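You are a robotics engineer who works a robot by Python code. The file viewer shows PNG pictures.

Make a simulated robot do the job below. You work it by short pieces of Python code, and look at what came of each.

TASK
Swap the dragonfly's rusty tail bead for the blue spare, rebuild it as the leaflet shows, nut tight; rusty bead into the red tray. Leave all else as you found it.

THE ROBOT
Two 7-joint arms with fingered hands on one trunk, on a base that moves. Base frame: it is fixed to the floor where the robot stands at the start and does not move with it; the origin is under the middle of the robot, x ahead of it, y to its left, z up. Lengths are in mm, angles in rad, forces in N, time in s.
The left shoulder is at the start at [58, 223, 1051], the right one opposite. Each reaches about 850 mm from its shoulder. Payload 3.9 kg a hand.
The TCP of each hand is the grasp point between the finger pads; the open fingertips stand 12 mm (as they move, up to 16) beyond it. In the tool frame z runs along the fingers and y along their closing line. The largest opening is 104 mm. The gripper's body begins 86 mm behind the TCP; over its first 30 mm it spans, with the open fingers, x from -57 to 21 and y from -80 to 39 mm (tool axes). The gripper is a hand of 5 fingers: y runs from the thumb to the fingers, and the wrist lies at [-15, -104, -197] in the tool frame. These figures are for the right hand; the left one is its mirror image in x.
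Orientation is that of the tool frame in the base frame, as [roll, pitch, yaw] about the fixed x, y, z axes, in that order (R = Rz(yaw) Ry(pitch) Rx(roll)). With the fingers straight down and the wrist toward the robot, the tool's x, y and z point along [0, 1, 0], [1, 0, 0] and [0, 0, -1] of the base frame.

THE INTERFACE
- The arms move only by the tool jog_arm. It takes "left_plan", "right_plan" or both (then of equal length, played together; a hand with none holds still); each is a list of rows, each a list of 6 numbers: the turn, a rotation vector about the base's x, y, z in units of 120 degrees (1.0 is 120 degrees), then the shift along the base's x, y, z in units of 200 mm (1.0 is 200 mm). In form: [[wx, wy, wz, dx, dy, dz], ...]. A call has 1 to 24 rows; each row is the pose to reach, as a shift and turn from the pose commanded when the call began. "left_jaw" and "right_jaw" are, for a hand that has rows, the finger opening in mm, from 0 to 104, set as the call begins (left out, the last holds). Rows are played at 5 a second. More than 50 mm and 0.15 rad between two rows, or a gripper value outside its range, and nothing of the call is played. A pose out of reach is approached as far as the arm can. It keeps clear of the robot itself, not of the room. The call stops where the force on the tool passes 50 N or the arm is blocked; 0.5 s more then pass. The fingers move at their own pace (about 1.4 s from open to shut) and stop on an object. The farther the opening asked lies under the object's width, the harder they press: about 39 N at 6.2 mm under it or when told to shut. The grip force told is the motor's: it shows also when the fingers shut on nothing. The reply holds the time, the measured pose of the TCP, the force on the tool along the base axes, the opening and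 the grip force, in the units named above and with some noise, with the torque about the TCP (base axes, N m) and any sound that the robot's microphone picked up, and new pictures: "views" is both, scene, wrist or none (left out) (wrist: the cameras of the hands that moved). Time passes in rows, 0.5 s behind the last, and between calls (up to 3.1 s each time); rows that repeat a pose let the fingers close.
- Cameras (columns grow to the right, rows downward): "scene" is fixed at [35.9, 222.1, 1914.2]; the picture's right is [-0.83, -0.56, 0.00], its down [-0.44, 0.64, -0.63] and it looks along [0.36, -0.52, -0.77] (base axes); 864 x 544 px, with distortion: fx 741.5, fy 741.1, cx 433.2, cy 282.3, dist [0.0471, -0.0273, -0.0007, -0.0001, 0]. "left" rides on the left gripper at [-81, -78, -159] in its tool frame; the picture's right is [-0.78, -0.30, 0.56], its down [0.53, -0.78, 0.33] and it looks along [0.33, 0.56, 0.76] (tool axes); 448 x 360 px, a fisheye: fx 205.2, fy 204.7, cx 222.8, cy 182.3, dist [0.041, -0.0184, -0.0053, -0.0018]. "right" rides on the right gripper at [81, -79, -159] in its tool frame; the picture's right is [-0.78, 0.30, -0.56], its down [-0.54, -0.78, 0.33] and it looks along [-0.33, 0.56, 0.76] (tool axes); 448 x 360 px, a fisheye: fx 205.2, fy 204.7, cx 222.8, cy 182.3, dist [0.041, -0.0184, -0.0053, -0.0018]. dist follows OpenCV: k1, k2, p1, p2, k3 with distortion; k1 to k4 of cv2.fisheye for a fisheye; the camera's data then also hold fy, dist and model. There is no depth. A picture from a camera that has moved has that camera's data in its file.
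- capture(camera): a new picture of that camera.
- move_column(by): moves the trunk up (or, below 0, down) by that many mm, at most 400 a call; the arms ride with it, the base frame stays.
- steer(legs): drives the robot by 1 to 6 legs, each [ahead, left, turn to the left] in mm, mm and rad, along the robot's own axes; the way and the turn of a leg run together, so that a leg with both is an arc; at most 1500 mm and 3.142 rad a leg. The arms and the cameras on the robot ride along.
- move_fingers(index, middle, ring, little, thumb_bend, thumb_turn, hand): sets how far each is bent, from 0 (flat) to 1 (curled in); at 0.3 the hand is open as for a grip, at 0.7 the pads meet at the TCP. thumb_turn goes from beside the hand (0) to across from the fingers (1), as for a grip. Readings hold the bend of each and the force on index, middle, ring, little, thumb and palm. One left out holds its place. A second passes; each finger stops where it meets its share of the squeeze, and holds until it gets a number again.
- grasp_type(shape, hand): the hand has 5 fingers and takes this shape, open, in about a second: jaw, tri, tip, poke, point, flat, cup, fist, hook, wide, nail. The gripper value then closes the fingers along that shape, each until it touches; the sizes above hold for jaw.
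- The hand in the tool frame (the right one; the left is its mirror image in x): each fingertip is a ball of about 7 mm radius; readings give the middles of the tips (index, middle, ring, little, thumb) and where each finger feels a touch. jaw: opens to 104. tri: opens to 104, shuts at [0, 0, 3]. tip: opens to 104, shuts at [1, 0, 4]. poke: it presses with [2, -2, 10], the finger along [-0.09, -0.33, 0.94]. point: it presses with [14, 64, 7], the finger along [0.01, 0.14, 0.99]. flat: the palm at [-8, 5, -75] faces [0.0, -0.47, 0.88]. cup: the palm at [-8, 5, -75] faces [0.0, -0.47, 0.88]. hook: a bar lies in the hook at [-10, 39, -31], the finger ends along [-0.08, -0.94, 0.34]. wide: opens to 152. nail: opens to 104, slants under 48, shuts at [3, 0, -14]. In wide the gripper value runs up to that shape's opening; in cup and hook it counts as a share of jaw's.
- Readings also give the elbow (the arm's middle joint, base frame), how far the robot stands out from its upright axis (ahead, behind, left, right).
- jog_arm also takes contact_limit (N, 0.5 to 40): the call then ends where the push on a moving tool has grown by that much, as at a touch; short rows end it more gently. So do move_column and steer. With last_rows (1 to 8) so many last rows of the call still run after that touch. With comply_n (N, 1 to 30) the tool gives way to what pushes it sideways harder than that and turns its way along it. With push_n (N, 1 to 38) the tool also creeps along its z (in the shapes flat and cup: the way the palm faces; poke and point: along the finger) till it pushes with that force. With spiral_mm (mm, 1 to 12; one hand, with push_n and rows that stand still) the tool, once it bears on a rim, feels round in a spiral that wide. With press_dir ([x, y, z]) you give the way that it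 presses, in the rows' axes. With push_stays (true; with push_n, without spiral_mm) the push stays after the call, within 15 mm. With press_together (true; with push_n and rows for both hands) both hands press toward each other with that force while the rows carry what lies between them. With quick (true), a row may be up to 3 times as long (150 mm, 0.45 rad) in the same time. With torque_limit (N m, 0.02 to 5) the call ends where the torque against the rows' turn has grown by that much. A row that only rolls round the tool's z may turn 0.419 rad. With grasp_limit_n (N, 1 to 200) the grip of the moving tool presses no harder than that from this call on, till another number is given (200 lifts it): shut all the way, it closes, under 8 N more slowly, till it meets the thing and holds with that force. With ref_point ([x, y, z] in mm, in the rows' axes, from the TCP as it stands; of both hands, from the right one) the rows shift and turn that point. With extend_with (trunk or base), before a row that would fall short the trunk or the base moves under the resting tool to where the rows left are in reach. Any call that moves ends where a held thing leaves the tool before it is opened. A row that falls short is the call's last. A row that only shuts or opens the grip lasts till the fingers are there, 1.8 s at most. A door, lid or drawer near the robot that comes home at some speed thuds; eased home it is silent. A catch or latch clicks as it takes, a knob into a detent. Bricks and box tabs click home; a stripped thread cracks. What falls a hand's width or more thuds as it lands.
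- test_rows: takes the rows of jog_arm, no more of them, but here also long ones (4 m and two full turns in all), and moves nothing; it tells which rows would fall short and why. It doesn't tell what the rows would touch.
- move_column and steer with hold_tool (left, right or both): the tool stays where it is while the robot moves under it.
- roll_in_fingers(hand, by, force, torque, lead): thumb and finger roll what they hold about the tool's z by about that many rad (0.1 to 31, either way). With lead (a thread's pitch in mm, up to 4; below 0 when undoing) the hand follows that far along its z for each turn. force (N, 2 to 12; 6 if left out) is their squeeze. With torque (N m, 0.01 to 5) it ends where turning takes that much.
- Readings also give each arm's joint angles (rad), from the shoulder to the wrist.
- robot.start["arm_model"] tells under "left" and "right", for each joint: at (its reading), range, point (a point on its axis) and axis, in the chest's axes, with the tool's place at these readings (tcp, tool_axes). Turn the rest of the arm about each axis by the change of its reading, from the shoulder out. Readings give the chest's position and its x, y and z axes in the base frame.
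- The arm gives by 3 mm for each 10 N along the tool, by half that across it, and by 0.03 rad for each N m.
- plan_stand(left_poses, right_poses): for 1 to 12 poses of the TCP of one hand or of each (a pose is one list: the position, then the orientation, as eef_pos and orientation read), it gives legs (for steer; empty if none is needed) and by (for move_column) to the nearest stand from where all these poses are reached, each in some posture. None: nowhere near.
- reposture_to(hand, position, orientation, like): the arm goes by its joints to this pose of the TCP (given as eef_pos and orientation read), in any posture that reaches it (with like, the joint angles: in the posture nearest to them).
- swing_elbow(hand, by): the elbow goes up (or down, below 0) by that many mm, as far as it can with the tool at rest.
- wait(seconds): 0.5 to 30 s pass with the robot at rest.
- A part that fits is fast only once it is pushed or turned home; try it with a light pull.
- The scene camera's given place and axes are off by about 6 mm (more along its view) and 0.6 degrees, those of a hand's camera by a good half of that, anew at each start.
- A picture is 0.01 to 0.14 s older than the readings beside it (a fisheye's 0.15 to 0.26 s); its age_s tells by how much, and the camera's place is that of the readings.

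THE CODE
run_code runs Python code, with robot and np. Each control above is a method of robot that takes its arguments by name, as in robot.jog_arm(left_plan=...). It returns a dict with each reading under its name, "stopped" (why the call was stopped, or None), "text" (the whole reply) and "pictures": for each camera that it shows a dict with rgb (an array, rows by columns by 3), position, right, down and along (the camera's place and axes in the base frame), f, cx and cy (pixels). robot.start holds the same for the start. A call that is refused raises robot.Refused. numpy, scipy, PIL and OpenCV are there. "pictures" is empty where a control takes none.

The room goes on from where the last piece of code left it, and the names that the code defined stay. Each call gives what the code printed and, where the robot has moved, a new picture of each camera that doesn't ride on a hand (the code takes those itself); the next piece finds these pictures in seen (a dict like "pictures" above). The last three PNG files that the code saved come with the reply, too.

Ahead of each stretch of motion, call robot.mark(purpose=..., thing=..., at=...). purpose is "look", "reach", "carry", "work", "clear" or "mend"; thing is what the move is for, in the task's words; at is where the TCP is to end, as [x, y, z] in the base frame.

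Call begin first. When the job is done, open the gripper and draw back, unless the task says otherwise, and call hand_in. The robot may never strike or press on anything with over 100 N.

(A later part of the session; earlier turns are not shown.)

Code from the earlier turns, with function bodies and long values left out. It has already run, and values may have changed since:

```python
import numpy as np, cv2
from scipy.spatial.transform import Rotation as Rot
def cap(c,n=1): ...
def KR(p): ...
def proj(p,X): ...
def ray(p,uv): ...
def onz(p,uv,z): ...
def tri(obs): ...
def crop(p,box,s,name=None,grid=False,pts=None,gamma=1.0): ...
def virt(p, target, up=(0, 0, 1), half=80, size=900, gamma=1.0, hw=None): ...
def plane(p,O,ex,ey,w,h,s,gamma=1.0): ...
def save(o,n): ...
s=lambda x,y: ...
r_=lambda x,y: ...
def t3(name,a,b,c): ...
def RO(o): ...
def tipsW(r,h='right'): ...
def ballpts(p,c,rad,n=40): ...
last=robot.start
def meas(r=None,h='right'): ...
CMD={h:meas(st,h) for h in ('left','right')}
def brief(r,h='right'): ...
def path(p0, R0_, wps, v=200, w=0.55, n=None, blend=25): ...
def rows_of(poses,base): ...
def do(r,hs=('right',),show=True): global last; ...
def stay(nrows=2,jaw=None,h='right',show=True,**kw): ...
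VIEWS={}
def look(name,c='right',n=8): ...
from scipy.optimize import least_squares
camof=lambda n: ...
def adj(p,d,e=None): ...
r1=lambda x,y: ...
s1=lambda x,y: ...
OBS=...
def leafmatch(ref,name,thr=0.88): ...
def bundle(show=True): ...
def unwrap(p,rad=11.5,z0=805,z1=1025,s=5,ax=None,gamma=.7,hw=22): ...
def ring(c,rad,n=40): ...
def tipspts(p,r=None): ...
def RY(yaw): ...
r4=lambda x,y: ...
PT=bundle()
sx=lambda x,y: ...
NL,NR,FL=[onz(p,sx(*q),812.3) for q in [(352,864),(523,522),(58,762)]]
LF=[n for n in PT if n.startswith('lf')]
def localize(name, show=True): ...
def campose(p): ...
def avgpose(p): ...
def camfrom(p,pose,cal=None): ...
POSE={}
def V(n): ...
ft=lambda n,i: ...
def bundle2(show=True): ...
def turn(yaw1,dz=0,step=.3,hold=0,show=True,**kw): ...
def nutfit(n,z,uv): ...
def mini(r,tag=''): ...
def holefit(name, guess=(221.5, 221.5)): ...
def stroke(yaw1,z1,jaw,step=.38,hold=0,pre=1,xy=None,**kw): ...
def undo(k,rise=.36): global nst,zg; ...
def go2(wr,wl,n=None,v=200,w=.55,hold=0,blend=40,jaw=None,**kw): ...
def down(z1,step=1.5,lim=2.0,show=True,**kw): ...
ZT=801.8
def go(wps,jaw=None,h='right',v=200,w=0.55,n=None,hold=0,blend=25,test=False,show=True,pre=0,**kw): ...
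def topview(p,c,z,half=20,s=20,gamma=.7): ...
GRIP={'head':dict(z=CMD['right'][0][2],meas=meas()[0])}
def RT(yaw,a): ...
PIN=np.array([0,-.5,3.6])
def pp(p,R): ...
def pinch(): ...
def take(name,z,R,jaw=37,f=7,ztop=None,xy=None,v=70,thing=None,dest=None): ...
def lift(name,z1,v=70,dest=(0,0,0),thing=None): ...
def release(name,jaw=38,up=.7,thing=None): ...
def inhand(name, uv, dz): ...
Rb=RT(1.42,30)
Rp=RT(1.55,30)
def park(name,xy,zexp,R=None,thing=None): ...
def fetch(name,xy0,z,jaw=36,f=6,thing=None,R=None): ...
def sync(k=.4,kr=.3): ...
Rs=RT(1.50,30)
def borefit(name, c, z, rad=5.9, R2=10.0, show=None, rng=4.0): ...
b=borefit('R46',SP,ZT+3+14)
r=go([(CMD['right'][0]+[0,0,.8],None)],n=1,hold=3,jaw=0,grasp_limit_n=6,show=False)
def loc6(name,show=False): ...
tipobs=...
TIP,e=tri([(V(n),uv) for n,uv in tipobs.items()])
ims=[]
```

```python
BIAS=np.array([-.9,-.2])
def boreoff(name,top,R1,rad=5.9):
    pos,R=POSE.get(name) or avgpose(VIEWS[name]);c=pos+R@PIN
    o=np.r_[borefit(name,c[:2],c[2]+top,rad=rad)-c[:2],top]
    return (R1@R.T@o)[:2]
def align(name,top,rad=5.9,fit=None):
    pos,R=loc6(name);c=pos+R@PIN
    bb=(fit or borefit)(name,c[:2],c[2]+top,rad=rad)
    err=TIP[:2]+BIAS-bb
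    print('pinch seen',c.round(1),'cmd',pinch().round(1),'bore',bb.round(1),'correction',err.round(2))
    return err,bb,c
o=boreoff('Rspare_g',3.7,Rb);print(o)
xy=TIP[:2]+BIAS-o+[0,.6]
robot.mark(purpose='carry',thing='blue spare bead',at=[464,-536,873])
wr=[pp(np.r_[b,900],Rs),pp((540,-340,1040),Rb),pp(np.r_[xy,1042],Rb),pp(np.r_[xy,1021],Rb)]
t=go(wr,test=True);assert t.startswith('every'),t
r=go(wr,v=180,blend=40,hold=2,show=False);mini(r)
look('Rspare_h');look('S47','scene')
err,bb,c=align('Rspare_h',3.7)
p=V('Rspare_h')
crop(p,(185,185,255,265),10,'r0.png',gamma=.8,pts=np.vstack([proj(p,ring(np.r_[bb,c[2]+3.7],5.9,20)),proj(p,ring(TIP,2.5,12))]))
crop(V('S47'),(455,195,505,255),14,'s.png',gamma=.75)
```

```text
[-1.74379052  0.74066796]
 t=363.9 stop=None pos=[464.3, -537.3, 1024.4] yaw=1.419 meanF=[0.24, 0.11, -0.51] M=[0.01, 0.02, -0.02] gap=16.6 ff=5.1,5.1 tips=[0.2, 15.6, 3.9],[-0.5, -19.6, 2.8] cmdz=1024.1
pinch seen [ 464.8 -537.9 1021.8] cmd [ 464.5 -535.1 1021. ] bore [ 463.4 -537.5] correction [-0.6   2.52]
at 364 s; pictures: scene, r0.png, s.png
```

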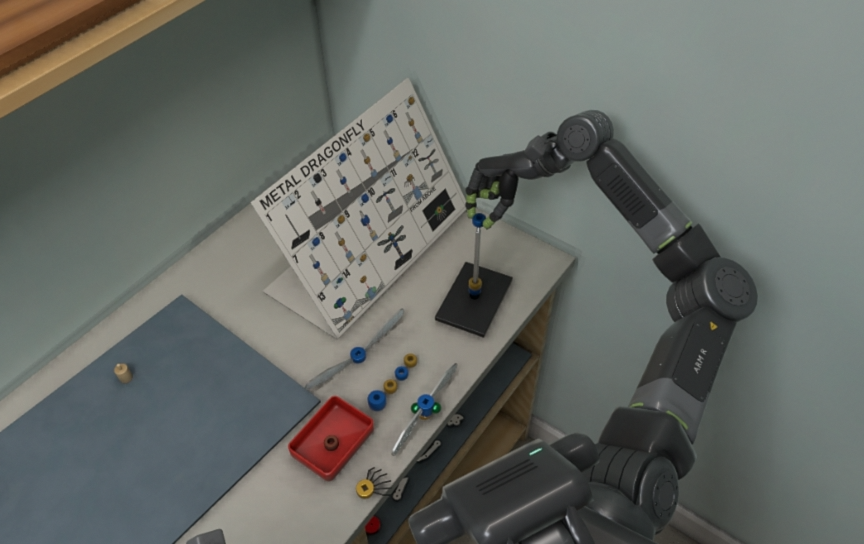

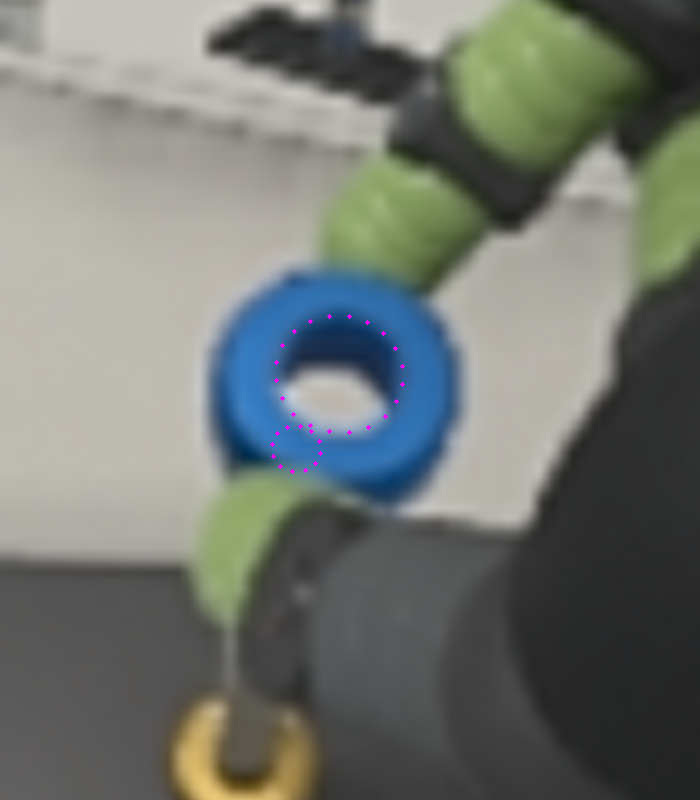

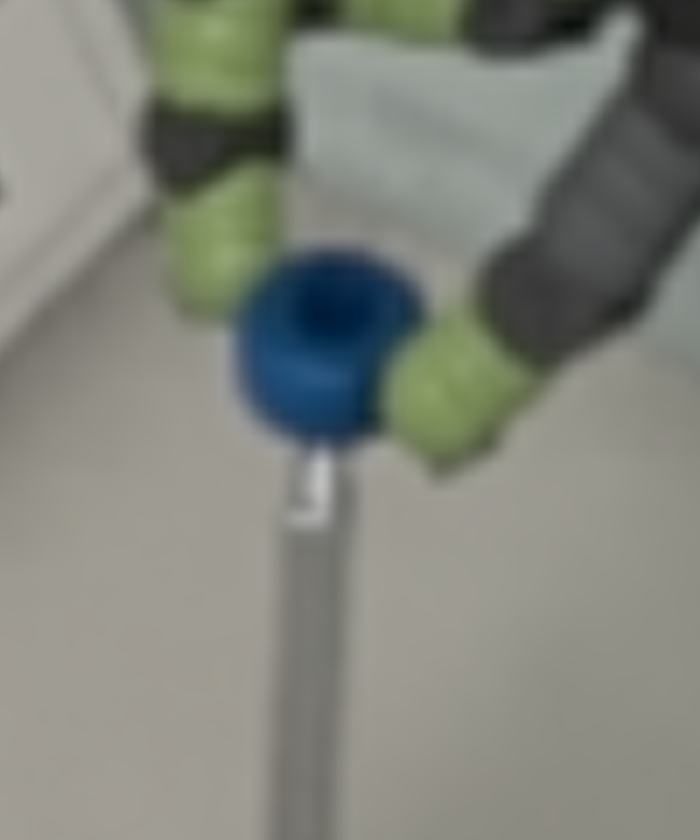

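```python
loc6('Rspare_h',True);print(campose(VIEWS['Rspare_h'])[0],meas()[0])
ims=[]
for n,zt in (('Rspare_h',860),('Rrusty_l',860),('Rgold2_l',874)):
    p=V(n)
    pts=np.vstack([proj(p,ring(np.r_[TIP[:2],zt],10.2,24)),proj(p,[np.r_[FL[:2],809.5]])])
    ims.append(crop(p,(160,230,230,290),8,pts=pts,gamma=.8))
save(np.hstack(ims),'r0.png')
p=V('S47');crop(p,(455,195,505,255),14,'s.png',gamma=.75,pts=np.vstack([proj(p,[np.r_[TIP[:2],z] for z in range(960,1030,5)])]))
```

```text
Rspare_h 70 shift [ 0.31 -2.44  0.16] [-0.3 -0.1 -1.1] rms px 0.07
[ 465.11519726 -537.40022565 1025.21397191] [ 464.3 -537.3 1024.4]
at 364 s; pictures: r0.png, s.png
```

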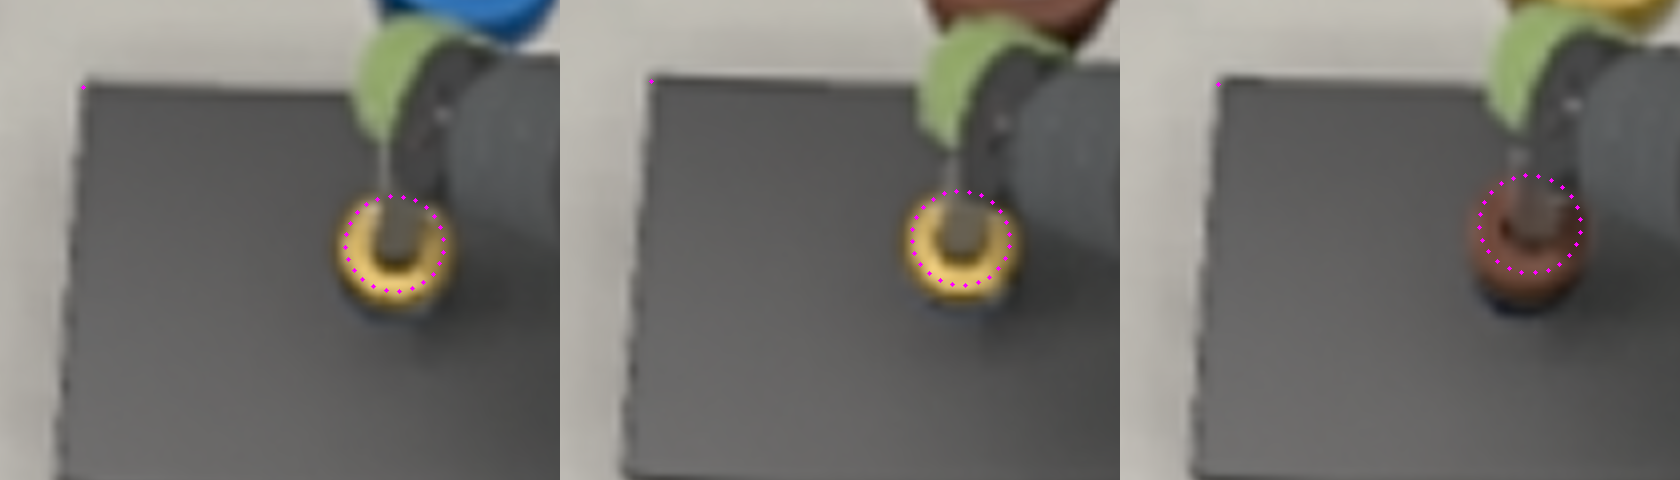

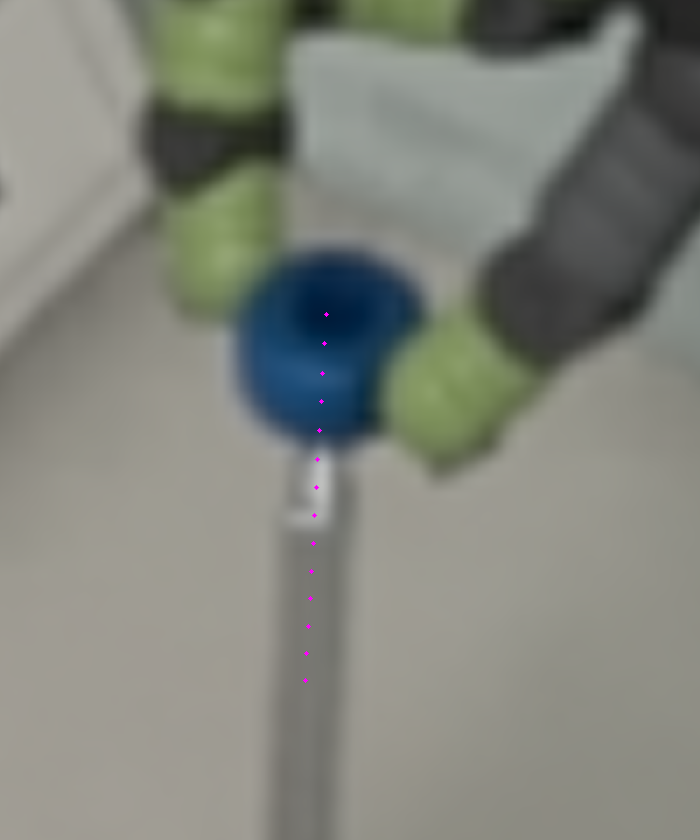

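```python
def thread(err,z1,step=2.2,lim=2.0,R=None):
    p0,R0_=CMD['right'];R=R0_ if R is None else R
    dz=z1-pinch()[2];n=min(23,int(np.ceil(-dz/step)))
    e=np.r_[err,0]
    poses=[(p0+e+[0,0,dz*(i+.3)/(n+.3)],R) for i in range(n+1)]
    r=robot.jog_arm(right_plan=rows_of(poses,CMD['right']),contact_limit=lim)
    if r['stopped']: CMD['right']=(np.r_[(p0+e)[:2],meas(r)[0][2]],R)
    else: CMD['right']=poses[-1]
    do(r,show=False);mini(r,'thread');print('   F',r['right_ft_force'],'pinch',pinch().round(1));return r
r=thread(np.array([-.5,2.1]),990)
look('Rspare_t');p=V('Rspare_t')
crop(p,(185,175,255,255),10,'r0.png',gamma=.8)
```

```text
thread t=367.6 stop=None pos=[464.1, -534.1, 995.1] yaw=1.419 meanF=None M=[0.0, 0.01, 0.01] gap=17.9 ff=5.4,5.0 tips=[0.2, 15.6, 3.9],[-1.1, -18.4, 3.0] cmdz=993.1
   F [0.4, -0.6, 1.2] pinch [ 464. -533.  990.]
at 368 s; pictures: scene, r0.png
```

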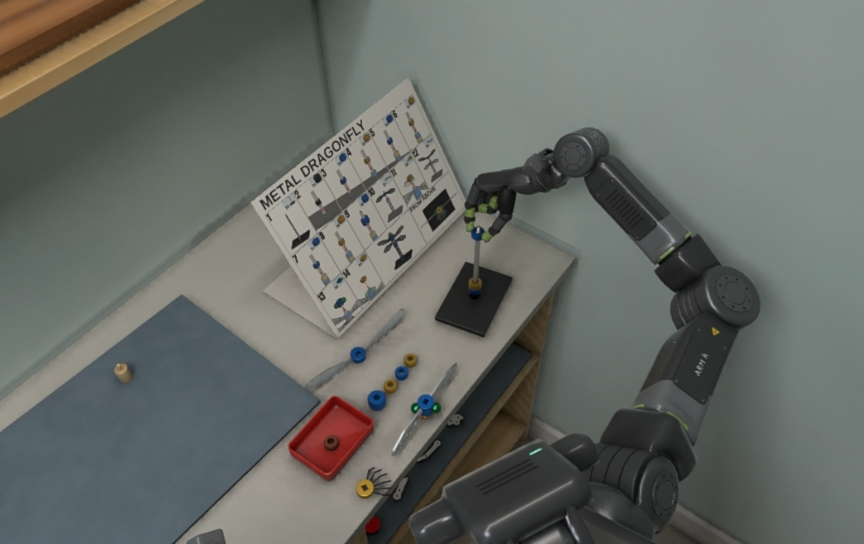

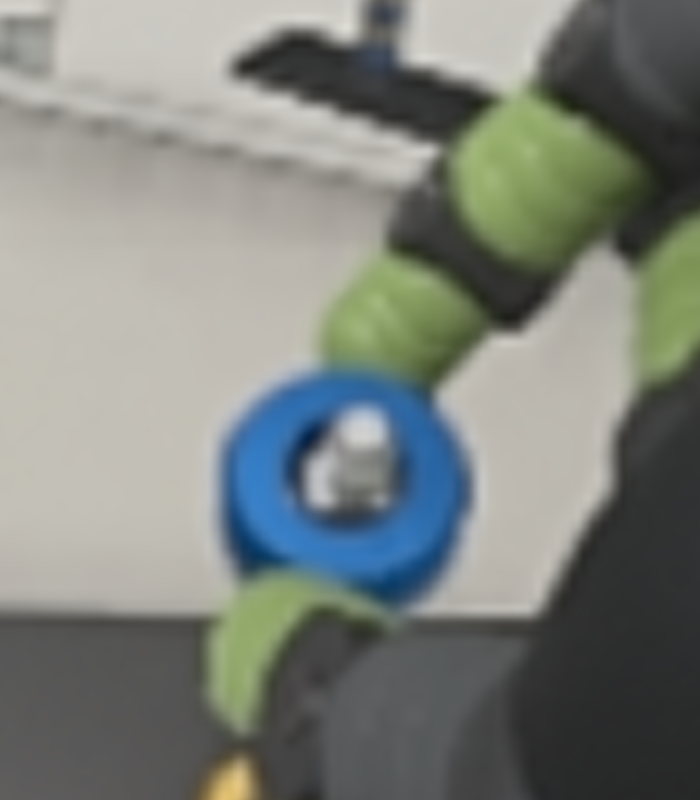

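```python
def seat(name,zs,dxy=(0,0),v=80,lim=1.5):
    p=CMD['right'][0].copy();p[:2]+=dxy
    p1=p+[0,0,-8];p2=p+[0,0,zs+5-pinch()[2]]
    r=go(([(p1,None)] if p1[2]>p2[2]+2 else [])+[(p2,None)],v=v,show=False);mini(r,'slid');print('   F',r['right_ft_force'])
    r=down(CMD['right'][0][2]-10,step=1.2,lim=lim,show=False);mini(r,'seat');print('   F',r['right_ft_force'],'pinch',pinch().round(1),'expected',zs)
    look('R'+name+'_s');return r
seat('spare',870.3,dxy=(0,-.9))
look('S48','scene')
crop(V('Rspare_s'),(185,175,255,255),9,'r0.png',gamma=.8)
crop(V('S48'),(445,220,525,320),9,'s.png',gamma=.75)
```

```text
slid t=369.8 stop=None pos=[464.9, -535.9, 879.2] yaw=1.419 meanF=None M=[0.03, 0.0, -0.01] gap=17.6 ff=5.1,5.5 tips=[0.2, 15.6, 3.9],[0.5, -17.6, 3.1] cmdz=878.4
   F [-0.6, 0.0, 0.2]
seat t=372.4 stop=stopped in row 9 (right hand): the force on the tool changed by as much as was asked; the commanded pose now lies on the row's line, as far along as the tool got pos=[464.2, -537.4, 870.1] yaw=1.419 meanF=None M=[0.02, 0.04, -0.02] gap=17.6 ff=5.5,5.5 tips=[0.2, 15.6, 3.9],[-0.7, -18.4, 2.6] cmdz=870.1
   >> stopped in row 9 (right hand): the force on the tool changed by as much as was asked; the commanded pose now lies on the row's line, as far along as the tool got
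   F [1.3, 0.6, 2.2] pinch [ 464.  -533.9  867. ] expected 870.3
at 372 s; pictures: scene, r0.png, s.png
```

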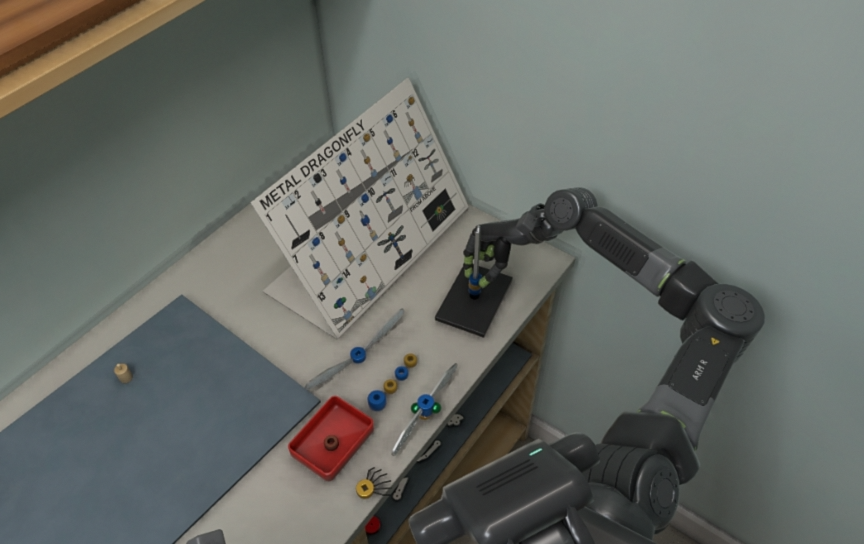

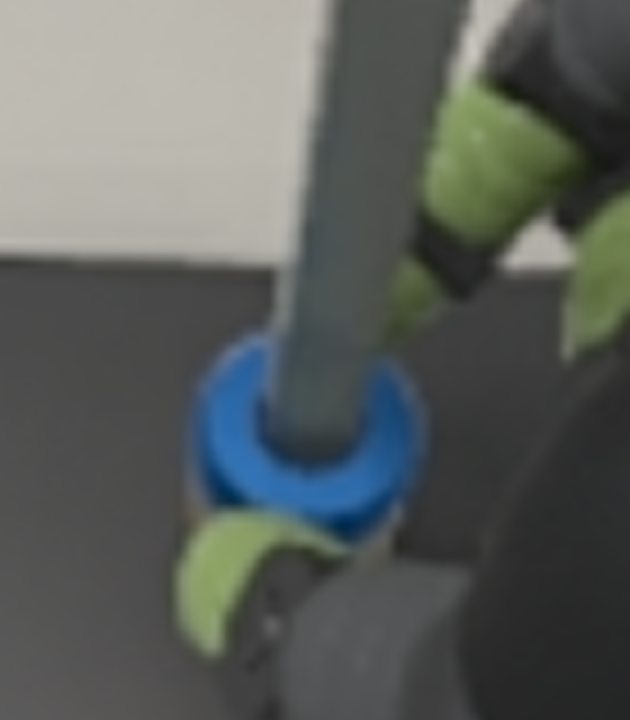

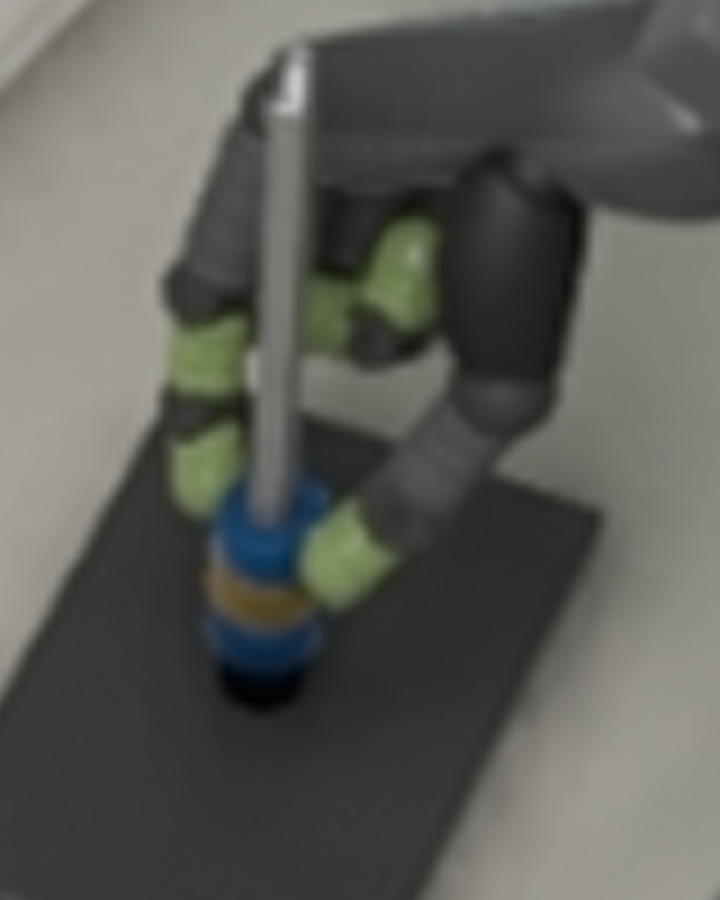

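```python
def leave(name,jaw=35,thing=None):
    p=CMD['right'][0]+[0,0,1.0]
    robot.mark(purpose='clear',thing=thing or name,at=[round(float(a)) for a in np.r_[p[:2],1040]])
    go([(p,None)],jaw=jaw,n=2,hold=0,show=False);sync(.5)
def pick(name,xy,z,R,jaw=35,f=6,thing=None,mid=None,top=1038):
    robot.mark(purpose='reach',thing=thing or name,at=[round(float(a)) for a in pp(np.r_[xy,z],R)[0]])
    c=pinch()
    wr=[pp(np.r_[c[:2],top],CMD['right'][1])]+(mid or [pp((474,-440,top),R)])+[pp(np.r_[xy,940],R),pp(np.r_[xy,z+14],R)]
    t=go(wr,test=True);assert t.startswith('every'),t
    r=go(wr,jaw=jaw,v=170,w=.55,blend=30,hold=2,show=False);mini(r,'over');look('R'+name+'_o');sync(.5)
    return r
def grab(name,xy,z,R,f=6):
    go([pp(np.r_[xy,z],R)],v=40,show=False);mini(last,'low')
    r=stay(3,jaw=0,grasp_limit_n=f,show=False);mini(r,'grip');print(r.get('right_touch'))
    look('R'+name+'_p');GRIP[name]['zpick']=(meas()[0]+meas()[1]@PIN)[2];return r
leave('spare',thing='blue spare bead')
pick('gold2',(482.5,-352),811.2,Rp,thing='gold tail bead')
b=borefit('Rgold2_o',(482.5,-352),ZT+13.5);print(b)
assert np.linalg.norm(b-[482.5,-352])<3.5
grab('gold2',b-BIAS*[1,0],811.0,Rp)
save(np.hstack([crop(V(n),(170,170,270,270),7,gamma=.75) for n in ('Rgold2_o','Rgold2_p')]),'r0.png')
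```

```text
over t=378.1 stop=None pos=[483.1, -353.1, 828.4] yaw=1.546 meanF=[0.63, 0.13, -0.5] M=[-0.02, -0.03, 0.0] gap=36.7 ff=0.1,0.0 tips=[-0.3, 25.1, 4.5],[0.7, -25.2, 2.6] cmdz=828.3
[ 482.5 -352.2]
low t=379.2 stop=None pos=[482.7, -354.3, 814.3] yaw=1.546 meanF=None M=[0.05, 0.0, -0.02] gap=36.7 ff=0.0,0.0 tips=[-0.3, 25.1, 4.5],[0.7, -25.2, 2.6] cmdz=814.1
grip t=381.0 stop=None pos=[482.7, -354.2, 814.4] yaw=1.546 meanF=[-0.11, 0.09, 0.02] M=[-0.02, 0.0, -0.02] gap=18.4 ff=5.4,5.3 tips=[-0.2, 15.7, 4.2],[0.4, -15.9, 3.2] cmdz=814.1
[[0.2, 12.1, 3.9], None, None, None, [0.9, -10.5, 3.2]]
at 381 s; pictures: scene, r0.png
```

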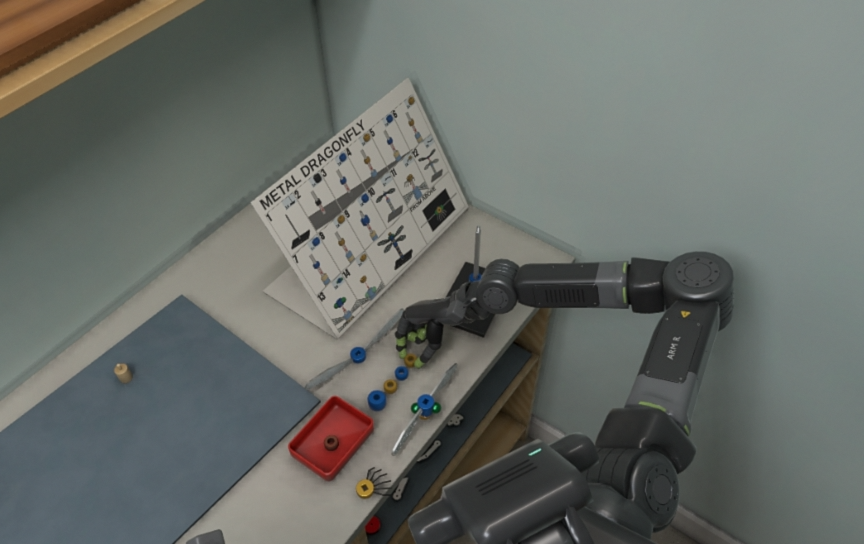

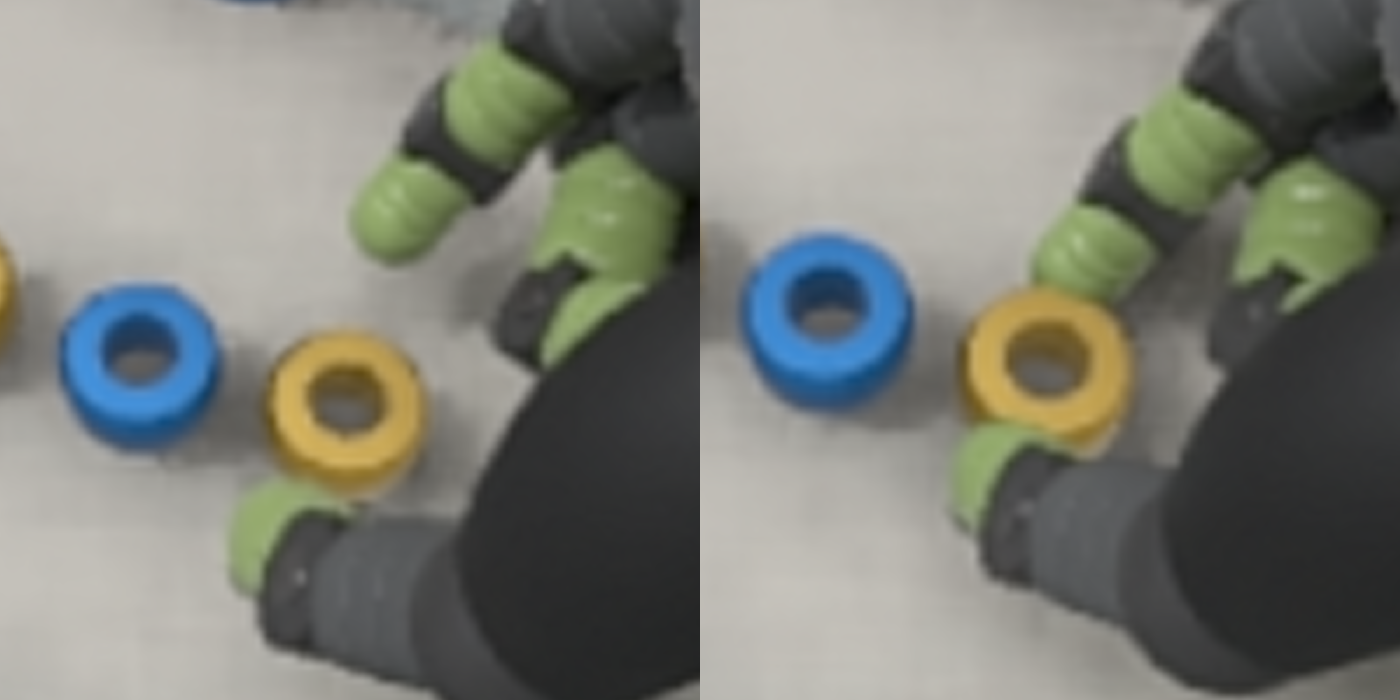

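```python
def bring(name,top,bottom,R,rad=5.9,thing=None,zs=0,fit=None,clear=8,src=None,ztop=1042,mid=None,v=170,w=.55):
    o=boreoff(name if src is None else src,top,R,rad) if fit is None else np.zeros(2)
    return o
def carry(name,o,bottom,R,thing,zs,clear=8,ztop=1042,mid=None,v=170,w=.55,z1=935):
    xy=TIP[:2]+BIAS-o+[0,.7]
    robot.mark(purpose='carry',thing=thing,at=[round(float(a)) for a in pp(np.r_[xy,zs],R)[0]])
    c=pinch()
    wr=[pp(np.r_[c[:2],z1],CMD['right'][1])]+(mid or [pp((474,-440,ztop),R)])+[pp(np.r_[xy,ztop],R),pp(np.r_[xy,TIP[2]+clear+bottom],R)]
    t=go(wr,test=True);assert t.startswith('every'),t
    r=go(wr,v=v,w=w,blend=30,hold=2,show=False);mini(r,'hover')
    look('R'+name+'_h');return r
def putbead(name,thing,top,bottom,zs):
    o=boreoff('R'+name+'_p',top,Rb);print('in hand',o.round(1))
    r=carry(name,o,bottom,Rb,thing,zs)
    assert r['right_finger_gap']>12
    err,bb,c=align('R'+name+'_h',top)
    assert np.linalg.norm(err)<4
    r=thread(err*.8,991-(10-bottom))
    look('R'+name+'_t')
    ok=not r['stopped']
    if ok: seat(name,zs)
    save(np.hstack([crop(V('R'+name+k),(185,175,255,255),7,gamma=.8) for k in (['_h','_t','_s'] if ok else ['_h','_t'])]),'r0.png')
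    return ok
putbead('gold2','gold tail bead',4.1,9.9,882.4)
look('S49','scene');crop(V('S49'),(445,220,525,320),8,'s.png',gamma=.75)
```

```text
in hand [-0.4 -0.2]
hover t=384.1 stop=None pos=[464.0, -537.2, 1026.0] yaw=1.423 meanF=[0.44, -0.43, -0.11] M=[0.0, 0.02, 0.0] gap=18.5 ff=4.9,4.9 tips=[-0.2, 15.7, 4.2],[0.4, -15.9, 3.2] cmdz=1024.9
pinch seen [ 463.8 -535.5 1022.5] cmd [ 463.2 -534.1 1021.8] bore [ 463.4 -535.7] correction [-0.64  0.7 ]
thread t=387.7 stop=None pos=[462.0, -536.2, 995.0] yaw=1.423 meanF=None M=[0.03, -0.02, 0.0] gap=18.5 ff=4.9,5.1 tips=[-0.2, 15.7, 4.2],[0.4, -15.9, 3.2] cmdz=994.0
   F [-0.1, -0.1, -0.1] pinch [ 462.7 -533.6  990.9]
slid t=389.8 stop=None pos=[461.5, -536.2, 891.6] yaw=1.423 meanF=None M=[-0.01, -0.01, -0.01] gap=18.4 ff=5.2,5.0 tips=[-0.2, 15.7, 4.2],[0.4, -15.9, 3.2] cmdz=890.5
   F [-0.1, 0.0, 0.2]
seat t=391.8 stop=stopped in row 7 (right hand): the force on the tool changed by as much as was asked; the commanded pose now lies on the row's line, as far along as the tool got pos=[462.2, -535.9, 884.5] yaw=1.423 meanF=None M=[0.02, -0.02, 0.03] gap=18.0 ff=4.9,4.8 tips=[0.2, 15.0, 3.7],[0.3, -14.5, 2.8] cmdz=884.5
   >> stopped in row 7 (right hand): the force on the tool changed by as much as was asked; the commanded pose now lies on the row's line, as far along as the tool got
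   F [-0.2, 0.1, 1.7] pinch [ 462.7 -533.6  881.4] expected 882.4
at 392 s; pictures: scene, r0.png, s.png
```

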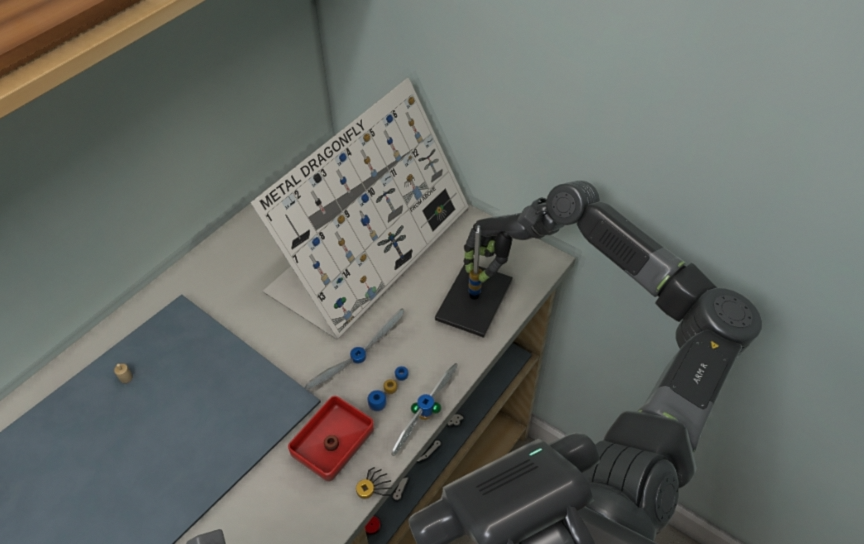

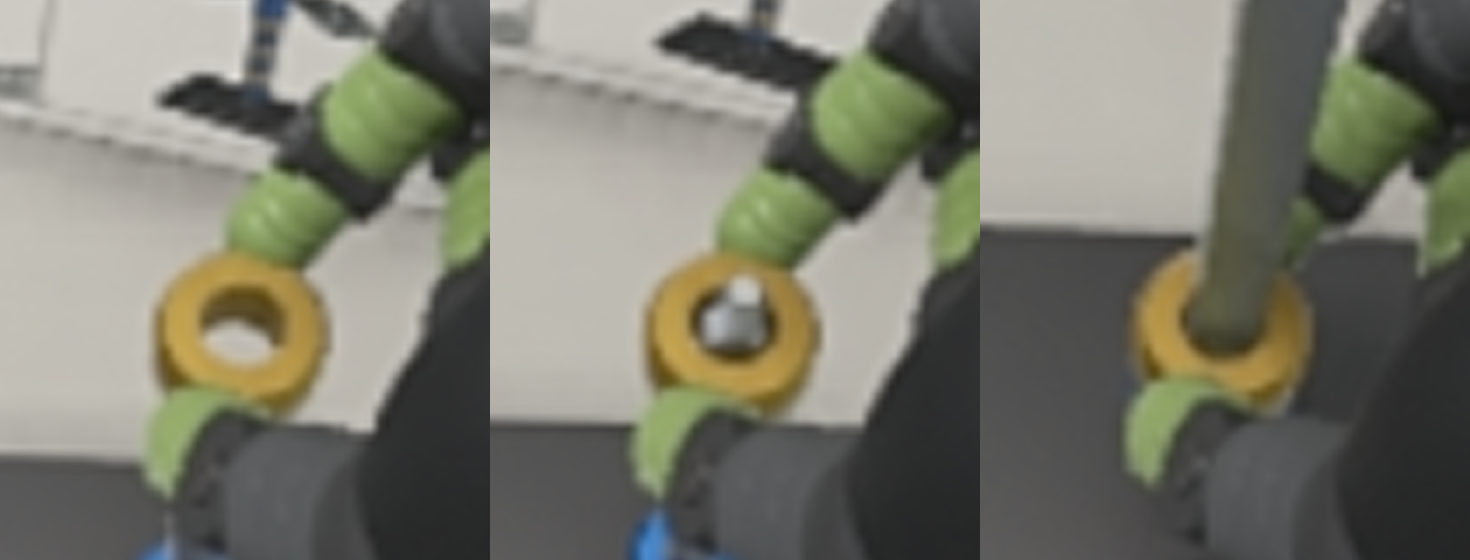

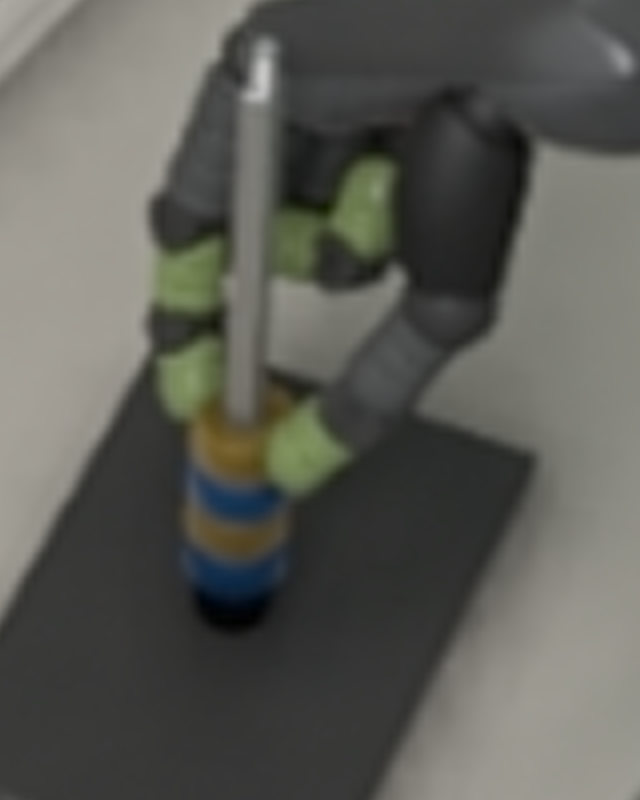

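```python
def dobead(prev,prevthing,name,thing,xy,zs,ztop=ZT+13.5,zp=811.0,h=14,jaw=35):
    leave(prev,thing=prevthing)
    pick(name,xy,zp,Rp,thing=thing,jaw=jaw)
    b=borefit('R'+name+'_o',xy,ztop);print(b)
    assert np.linalg.norm(b-xy)<3.8
    r=grab(name,b-BIAS*[1,0],zp,Rp)
    assert r['right_finger_gap']>12
    bottom=GRIP[name]['zpick']-801.3;print('bottom',bottom)
    bottom=(bottom+zp-801.3)/2
    return putbead(name,thing,h-bottom,bottom,zs+bottom)
dobead('gold2','gold tail bead','blue2','blue tail bead',np.array([481,-321.3]),886.3)
look('S50','scene');crop(V('S50'),(445,220,525,320),8,'s.png',gamma=.75)
```

```text
over t=397.2 stop=None pos=[481.7, -321.5, 828.3] yaw=1.553 meanF=[0.12, -0.12, 0.0] M=[-0.01, -0.02, 0.0] gap=36.1 ff=0.1,0.0 tips=[-0.4, 24.2, 3.5],[0.7, -24.8, 3.2] cmdz=828.1
[ 479.8 -321.1]
low t=399.1 stop=None pos=[481.0, -323.3, 815.9] yaw=1.553 meanF=None M=[-0.05, 0.0, 0.0] gap=36.1 ff=0.0,0.1 tips=[-0.4, 24.2, 3.5],[0.7, -24.8, 3.2] cmdz=814.1
grip t=400.8 stop=None pos=[481.1, -322.8, 815.7] yaw=1.553 meanF=[0.1, -0.1, 0.03] M=[0.02, 0.01, 0.04] gap=17.9 ff=5.2,5.2 tips=[-0.2, 14.6, 4.3],[0.3, -18.1, 2.9] cmdz=814.1
[[-0.3, 10.4, 4.3], None, None, None, [0.3, -12.5, 2.7]]
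bottom 11.27877610875953
in hand [-2.4  0.5]
hover t=404.0 stop=None pos=[464.5, -539.3, 1025.6] yaw=1.42 meanF=[0.01, 0.45, -0.13] M=[0.01, 0.01, 0.04] gap=17.9 ff=5.1,5.1 tips=[-0.2, 14.6, 4.3],[0.3, -18.1, 2.9] cmdz=1025.5
pinch seen [ 464.7 -536.9 1023.1] cmd [ 465.2 -534.8 1022.4] bore [ 462.5 -536.5] correction [0.34 1.5 ]
thread t=407.6 stop=None pos=[464.4, -537.5, 996.6] yaw=1.42 meanF=None M=[0.0, 0.03, 0.01] gap=17.6 ff=4.9,5.6 tips=[-0.2, 14.6, 4.3],[0.3, -18.1, 2.9] cmdz=994.6
   F [-1.3, 1.1, 0.6] pinch [ 465.4 -533.6  991.5]
slid t=409.4 stop=None pos=[465.6, -536.4, 905.6] yaw=1.419 meanF=None M=[0.02, 0.01, -0.01] gap=17.6 ff=5.3,5.7 tips=[-0.2, 14.6, 4.3],[-1.5, -17.8, 3.2] cmdz=904.9
   F [-1.2, -0.6, -0.7]
seat t=411.5 stop=stopped in row 8 (right hand): the force on the tool changed by as much as was asked; the commanded pose now lies on the row's line, as far along as the tool got pos=[465.3, -536.6, 899.2] yaw=1.419 meanF=None M=[0.04, 0.0, -0.03] gap=19.2 ff=5.2,5.6 tips=[-0.2, 14.6, 4.3],[-0.4, -18.0, 2.0] cmdz=899.2
   >> stopped in row 8 (right hand): the force on the tool changed by as much as was asked; the commanded pose now lies on the row's line, as far along as the tool got
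   F [-0.2, 1.9, 1.7] pinch [ 465.4 -533.6  896.1] expected 896.7893880543797
at 411 s; pictures: scene, r0.png, s.png
```

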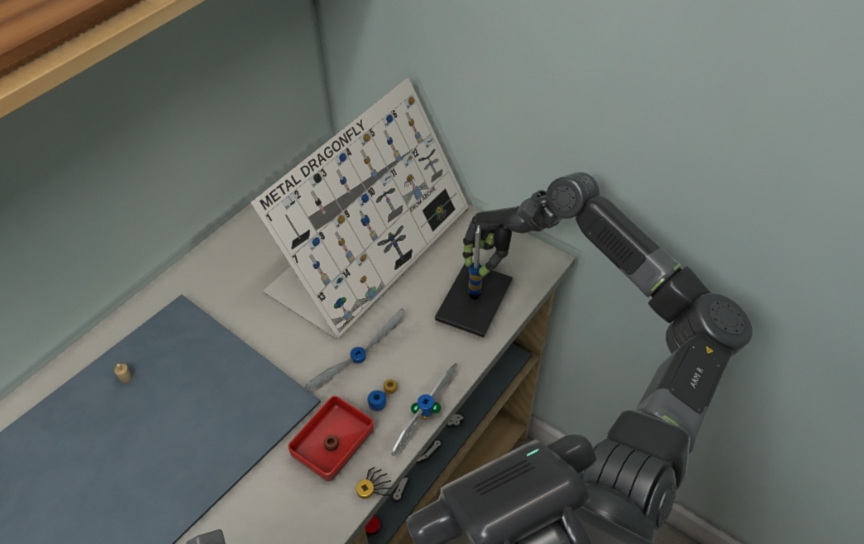

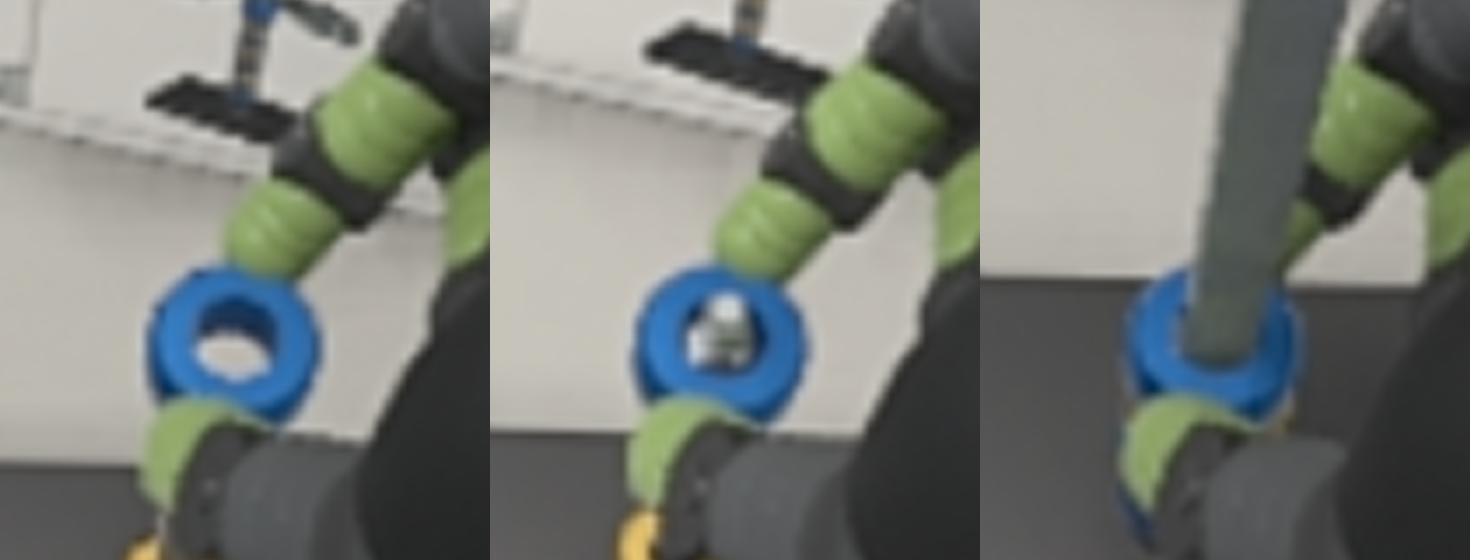

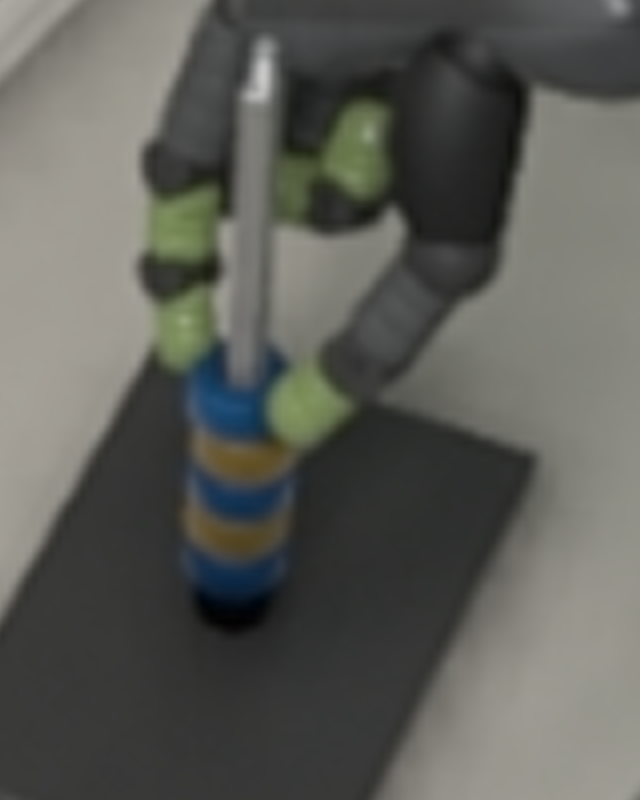

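```python
BIAS=np.array([-1.1,-.2])
dobead('blue2','blue tail bead','gold3','gold tail bead',np.array([481,-289.]),900.3,zp=810.8)
look('S51','scene');crop(V('S51'),(445,220,525,320),8,'s.png',gamma=.75)
```

```text
over t=417.2 stop=None pos=[481.0, -291.0, 828.9] yaw=1.553 meanF=[0.52, 0.19, -0.16] M=[0.02, -0.01, -0.01] gap=34.5 ff=0.0,0.0 tips=[0.1, 25.0, 4.5],[0.3, -24.5, 3.1] cmdz=827.9
[ 480.2 -288.8]
low t=418.3 stop=None pos=[481.7, -291.9, 813.9] yaw=1.552 meanF=None M=[0.05, 0.01, 0.02] gap=34.5 ff=0.0,0.0 tips=[0.1, 25.0, 4.5],[0.3, -24.5, 3.1] cmdz=813.9
grip t=420.3 stop=None pos=[481.6, -291.9, 813.9] yaw=1.552 meanF=[-0.06, -0.11, 0.12] M=[-0.02, 0.01, 0.03] gap=21.3 ff=5.0,5.0 tips=[0.0, 14.5, 2.5],[0.2, -18.2, 3.2] cmdz=813.9
[[-0.2, 10.3, 3.0], None, None, None, [0.4, -11.5, 2.4]]
bottom 9.475163848058969
in hand [-1.9  1. ]
hover t=423.6 stop=None pos=[463.6, -537.2, 1024.6] yaw=1.42 meanF=[0.2, -0.43, -0.39] M=[0.01, 0.0, 0.03] gap=21.3 ff=4.8,4.7 tips=[0.0, 14.5, 2.5],[0.2, -18.2, 3.2] cmdz=1024.5
pinch seen [ 464.8 -536.6 1022.2] cmd [ 464.5 -535.3 1021.4] bore [ 463.2 -535.6] correction [-0.58  0.58]
thread t=427.1 stop=None pos=[463.2, -539.0, 994.0] yaw=1.423 meanF=None M=[0.03, 0.0, -0.04] gap=21.3 ff=4.6,4.8 tips=[0.0, 14.5, 2.5],[0.7, -18.0, 3.2] cmdz=993.6
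   F [-0.6, 0.1, 0.0] pinch [ 464.  -534.9  990.5]
slid t=428.8 stop=None pos=[463.5, -537.9, 918.1] yaw=1.421 meanF=None M=[0.0, -0.04, 0.0] gap=19.8 ff=4.2,4.4 tips=[0.0, 15.3, 3.2],[1.1, -17.6, 1.6] cmdz=917.9
   F [0.2, 0.0, 0.1]
seat t=430.7 stop=stopped in row 7 (right hand): the force on the tool changed by as much as was asked; the commanded pose now lies on the row's line, as far along as the tool got pos=[464.9, -537.5, 914.2] yaw=1.422 meanF=None M=[0.02, 0.0, 0.04] gap=19.6 ff=5.0,5.0 tips=[0.1, 15.7, 4.4],[-0.4, -16.7, 1.8] cmdz=914.2
   >> stopped in row 7 (right hand): the force on the tool changed by as much as was asked; the commanded pose now lies on the row's line, as far along as the tool got
   F [0.5, -1.2, 1.0] pinch [ 464.  -534.9  911.1] expected 909.7875819240294
at 431 s; pictures: scene, r0.png, s.png
```

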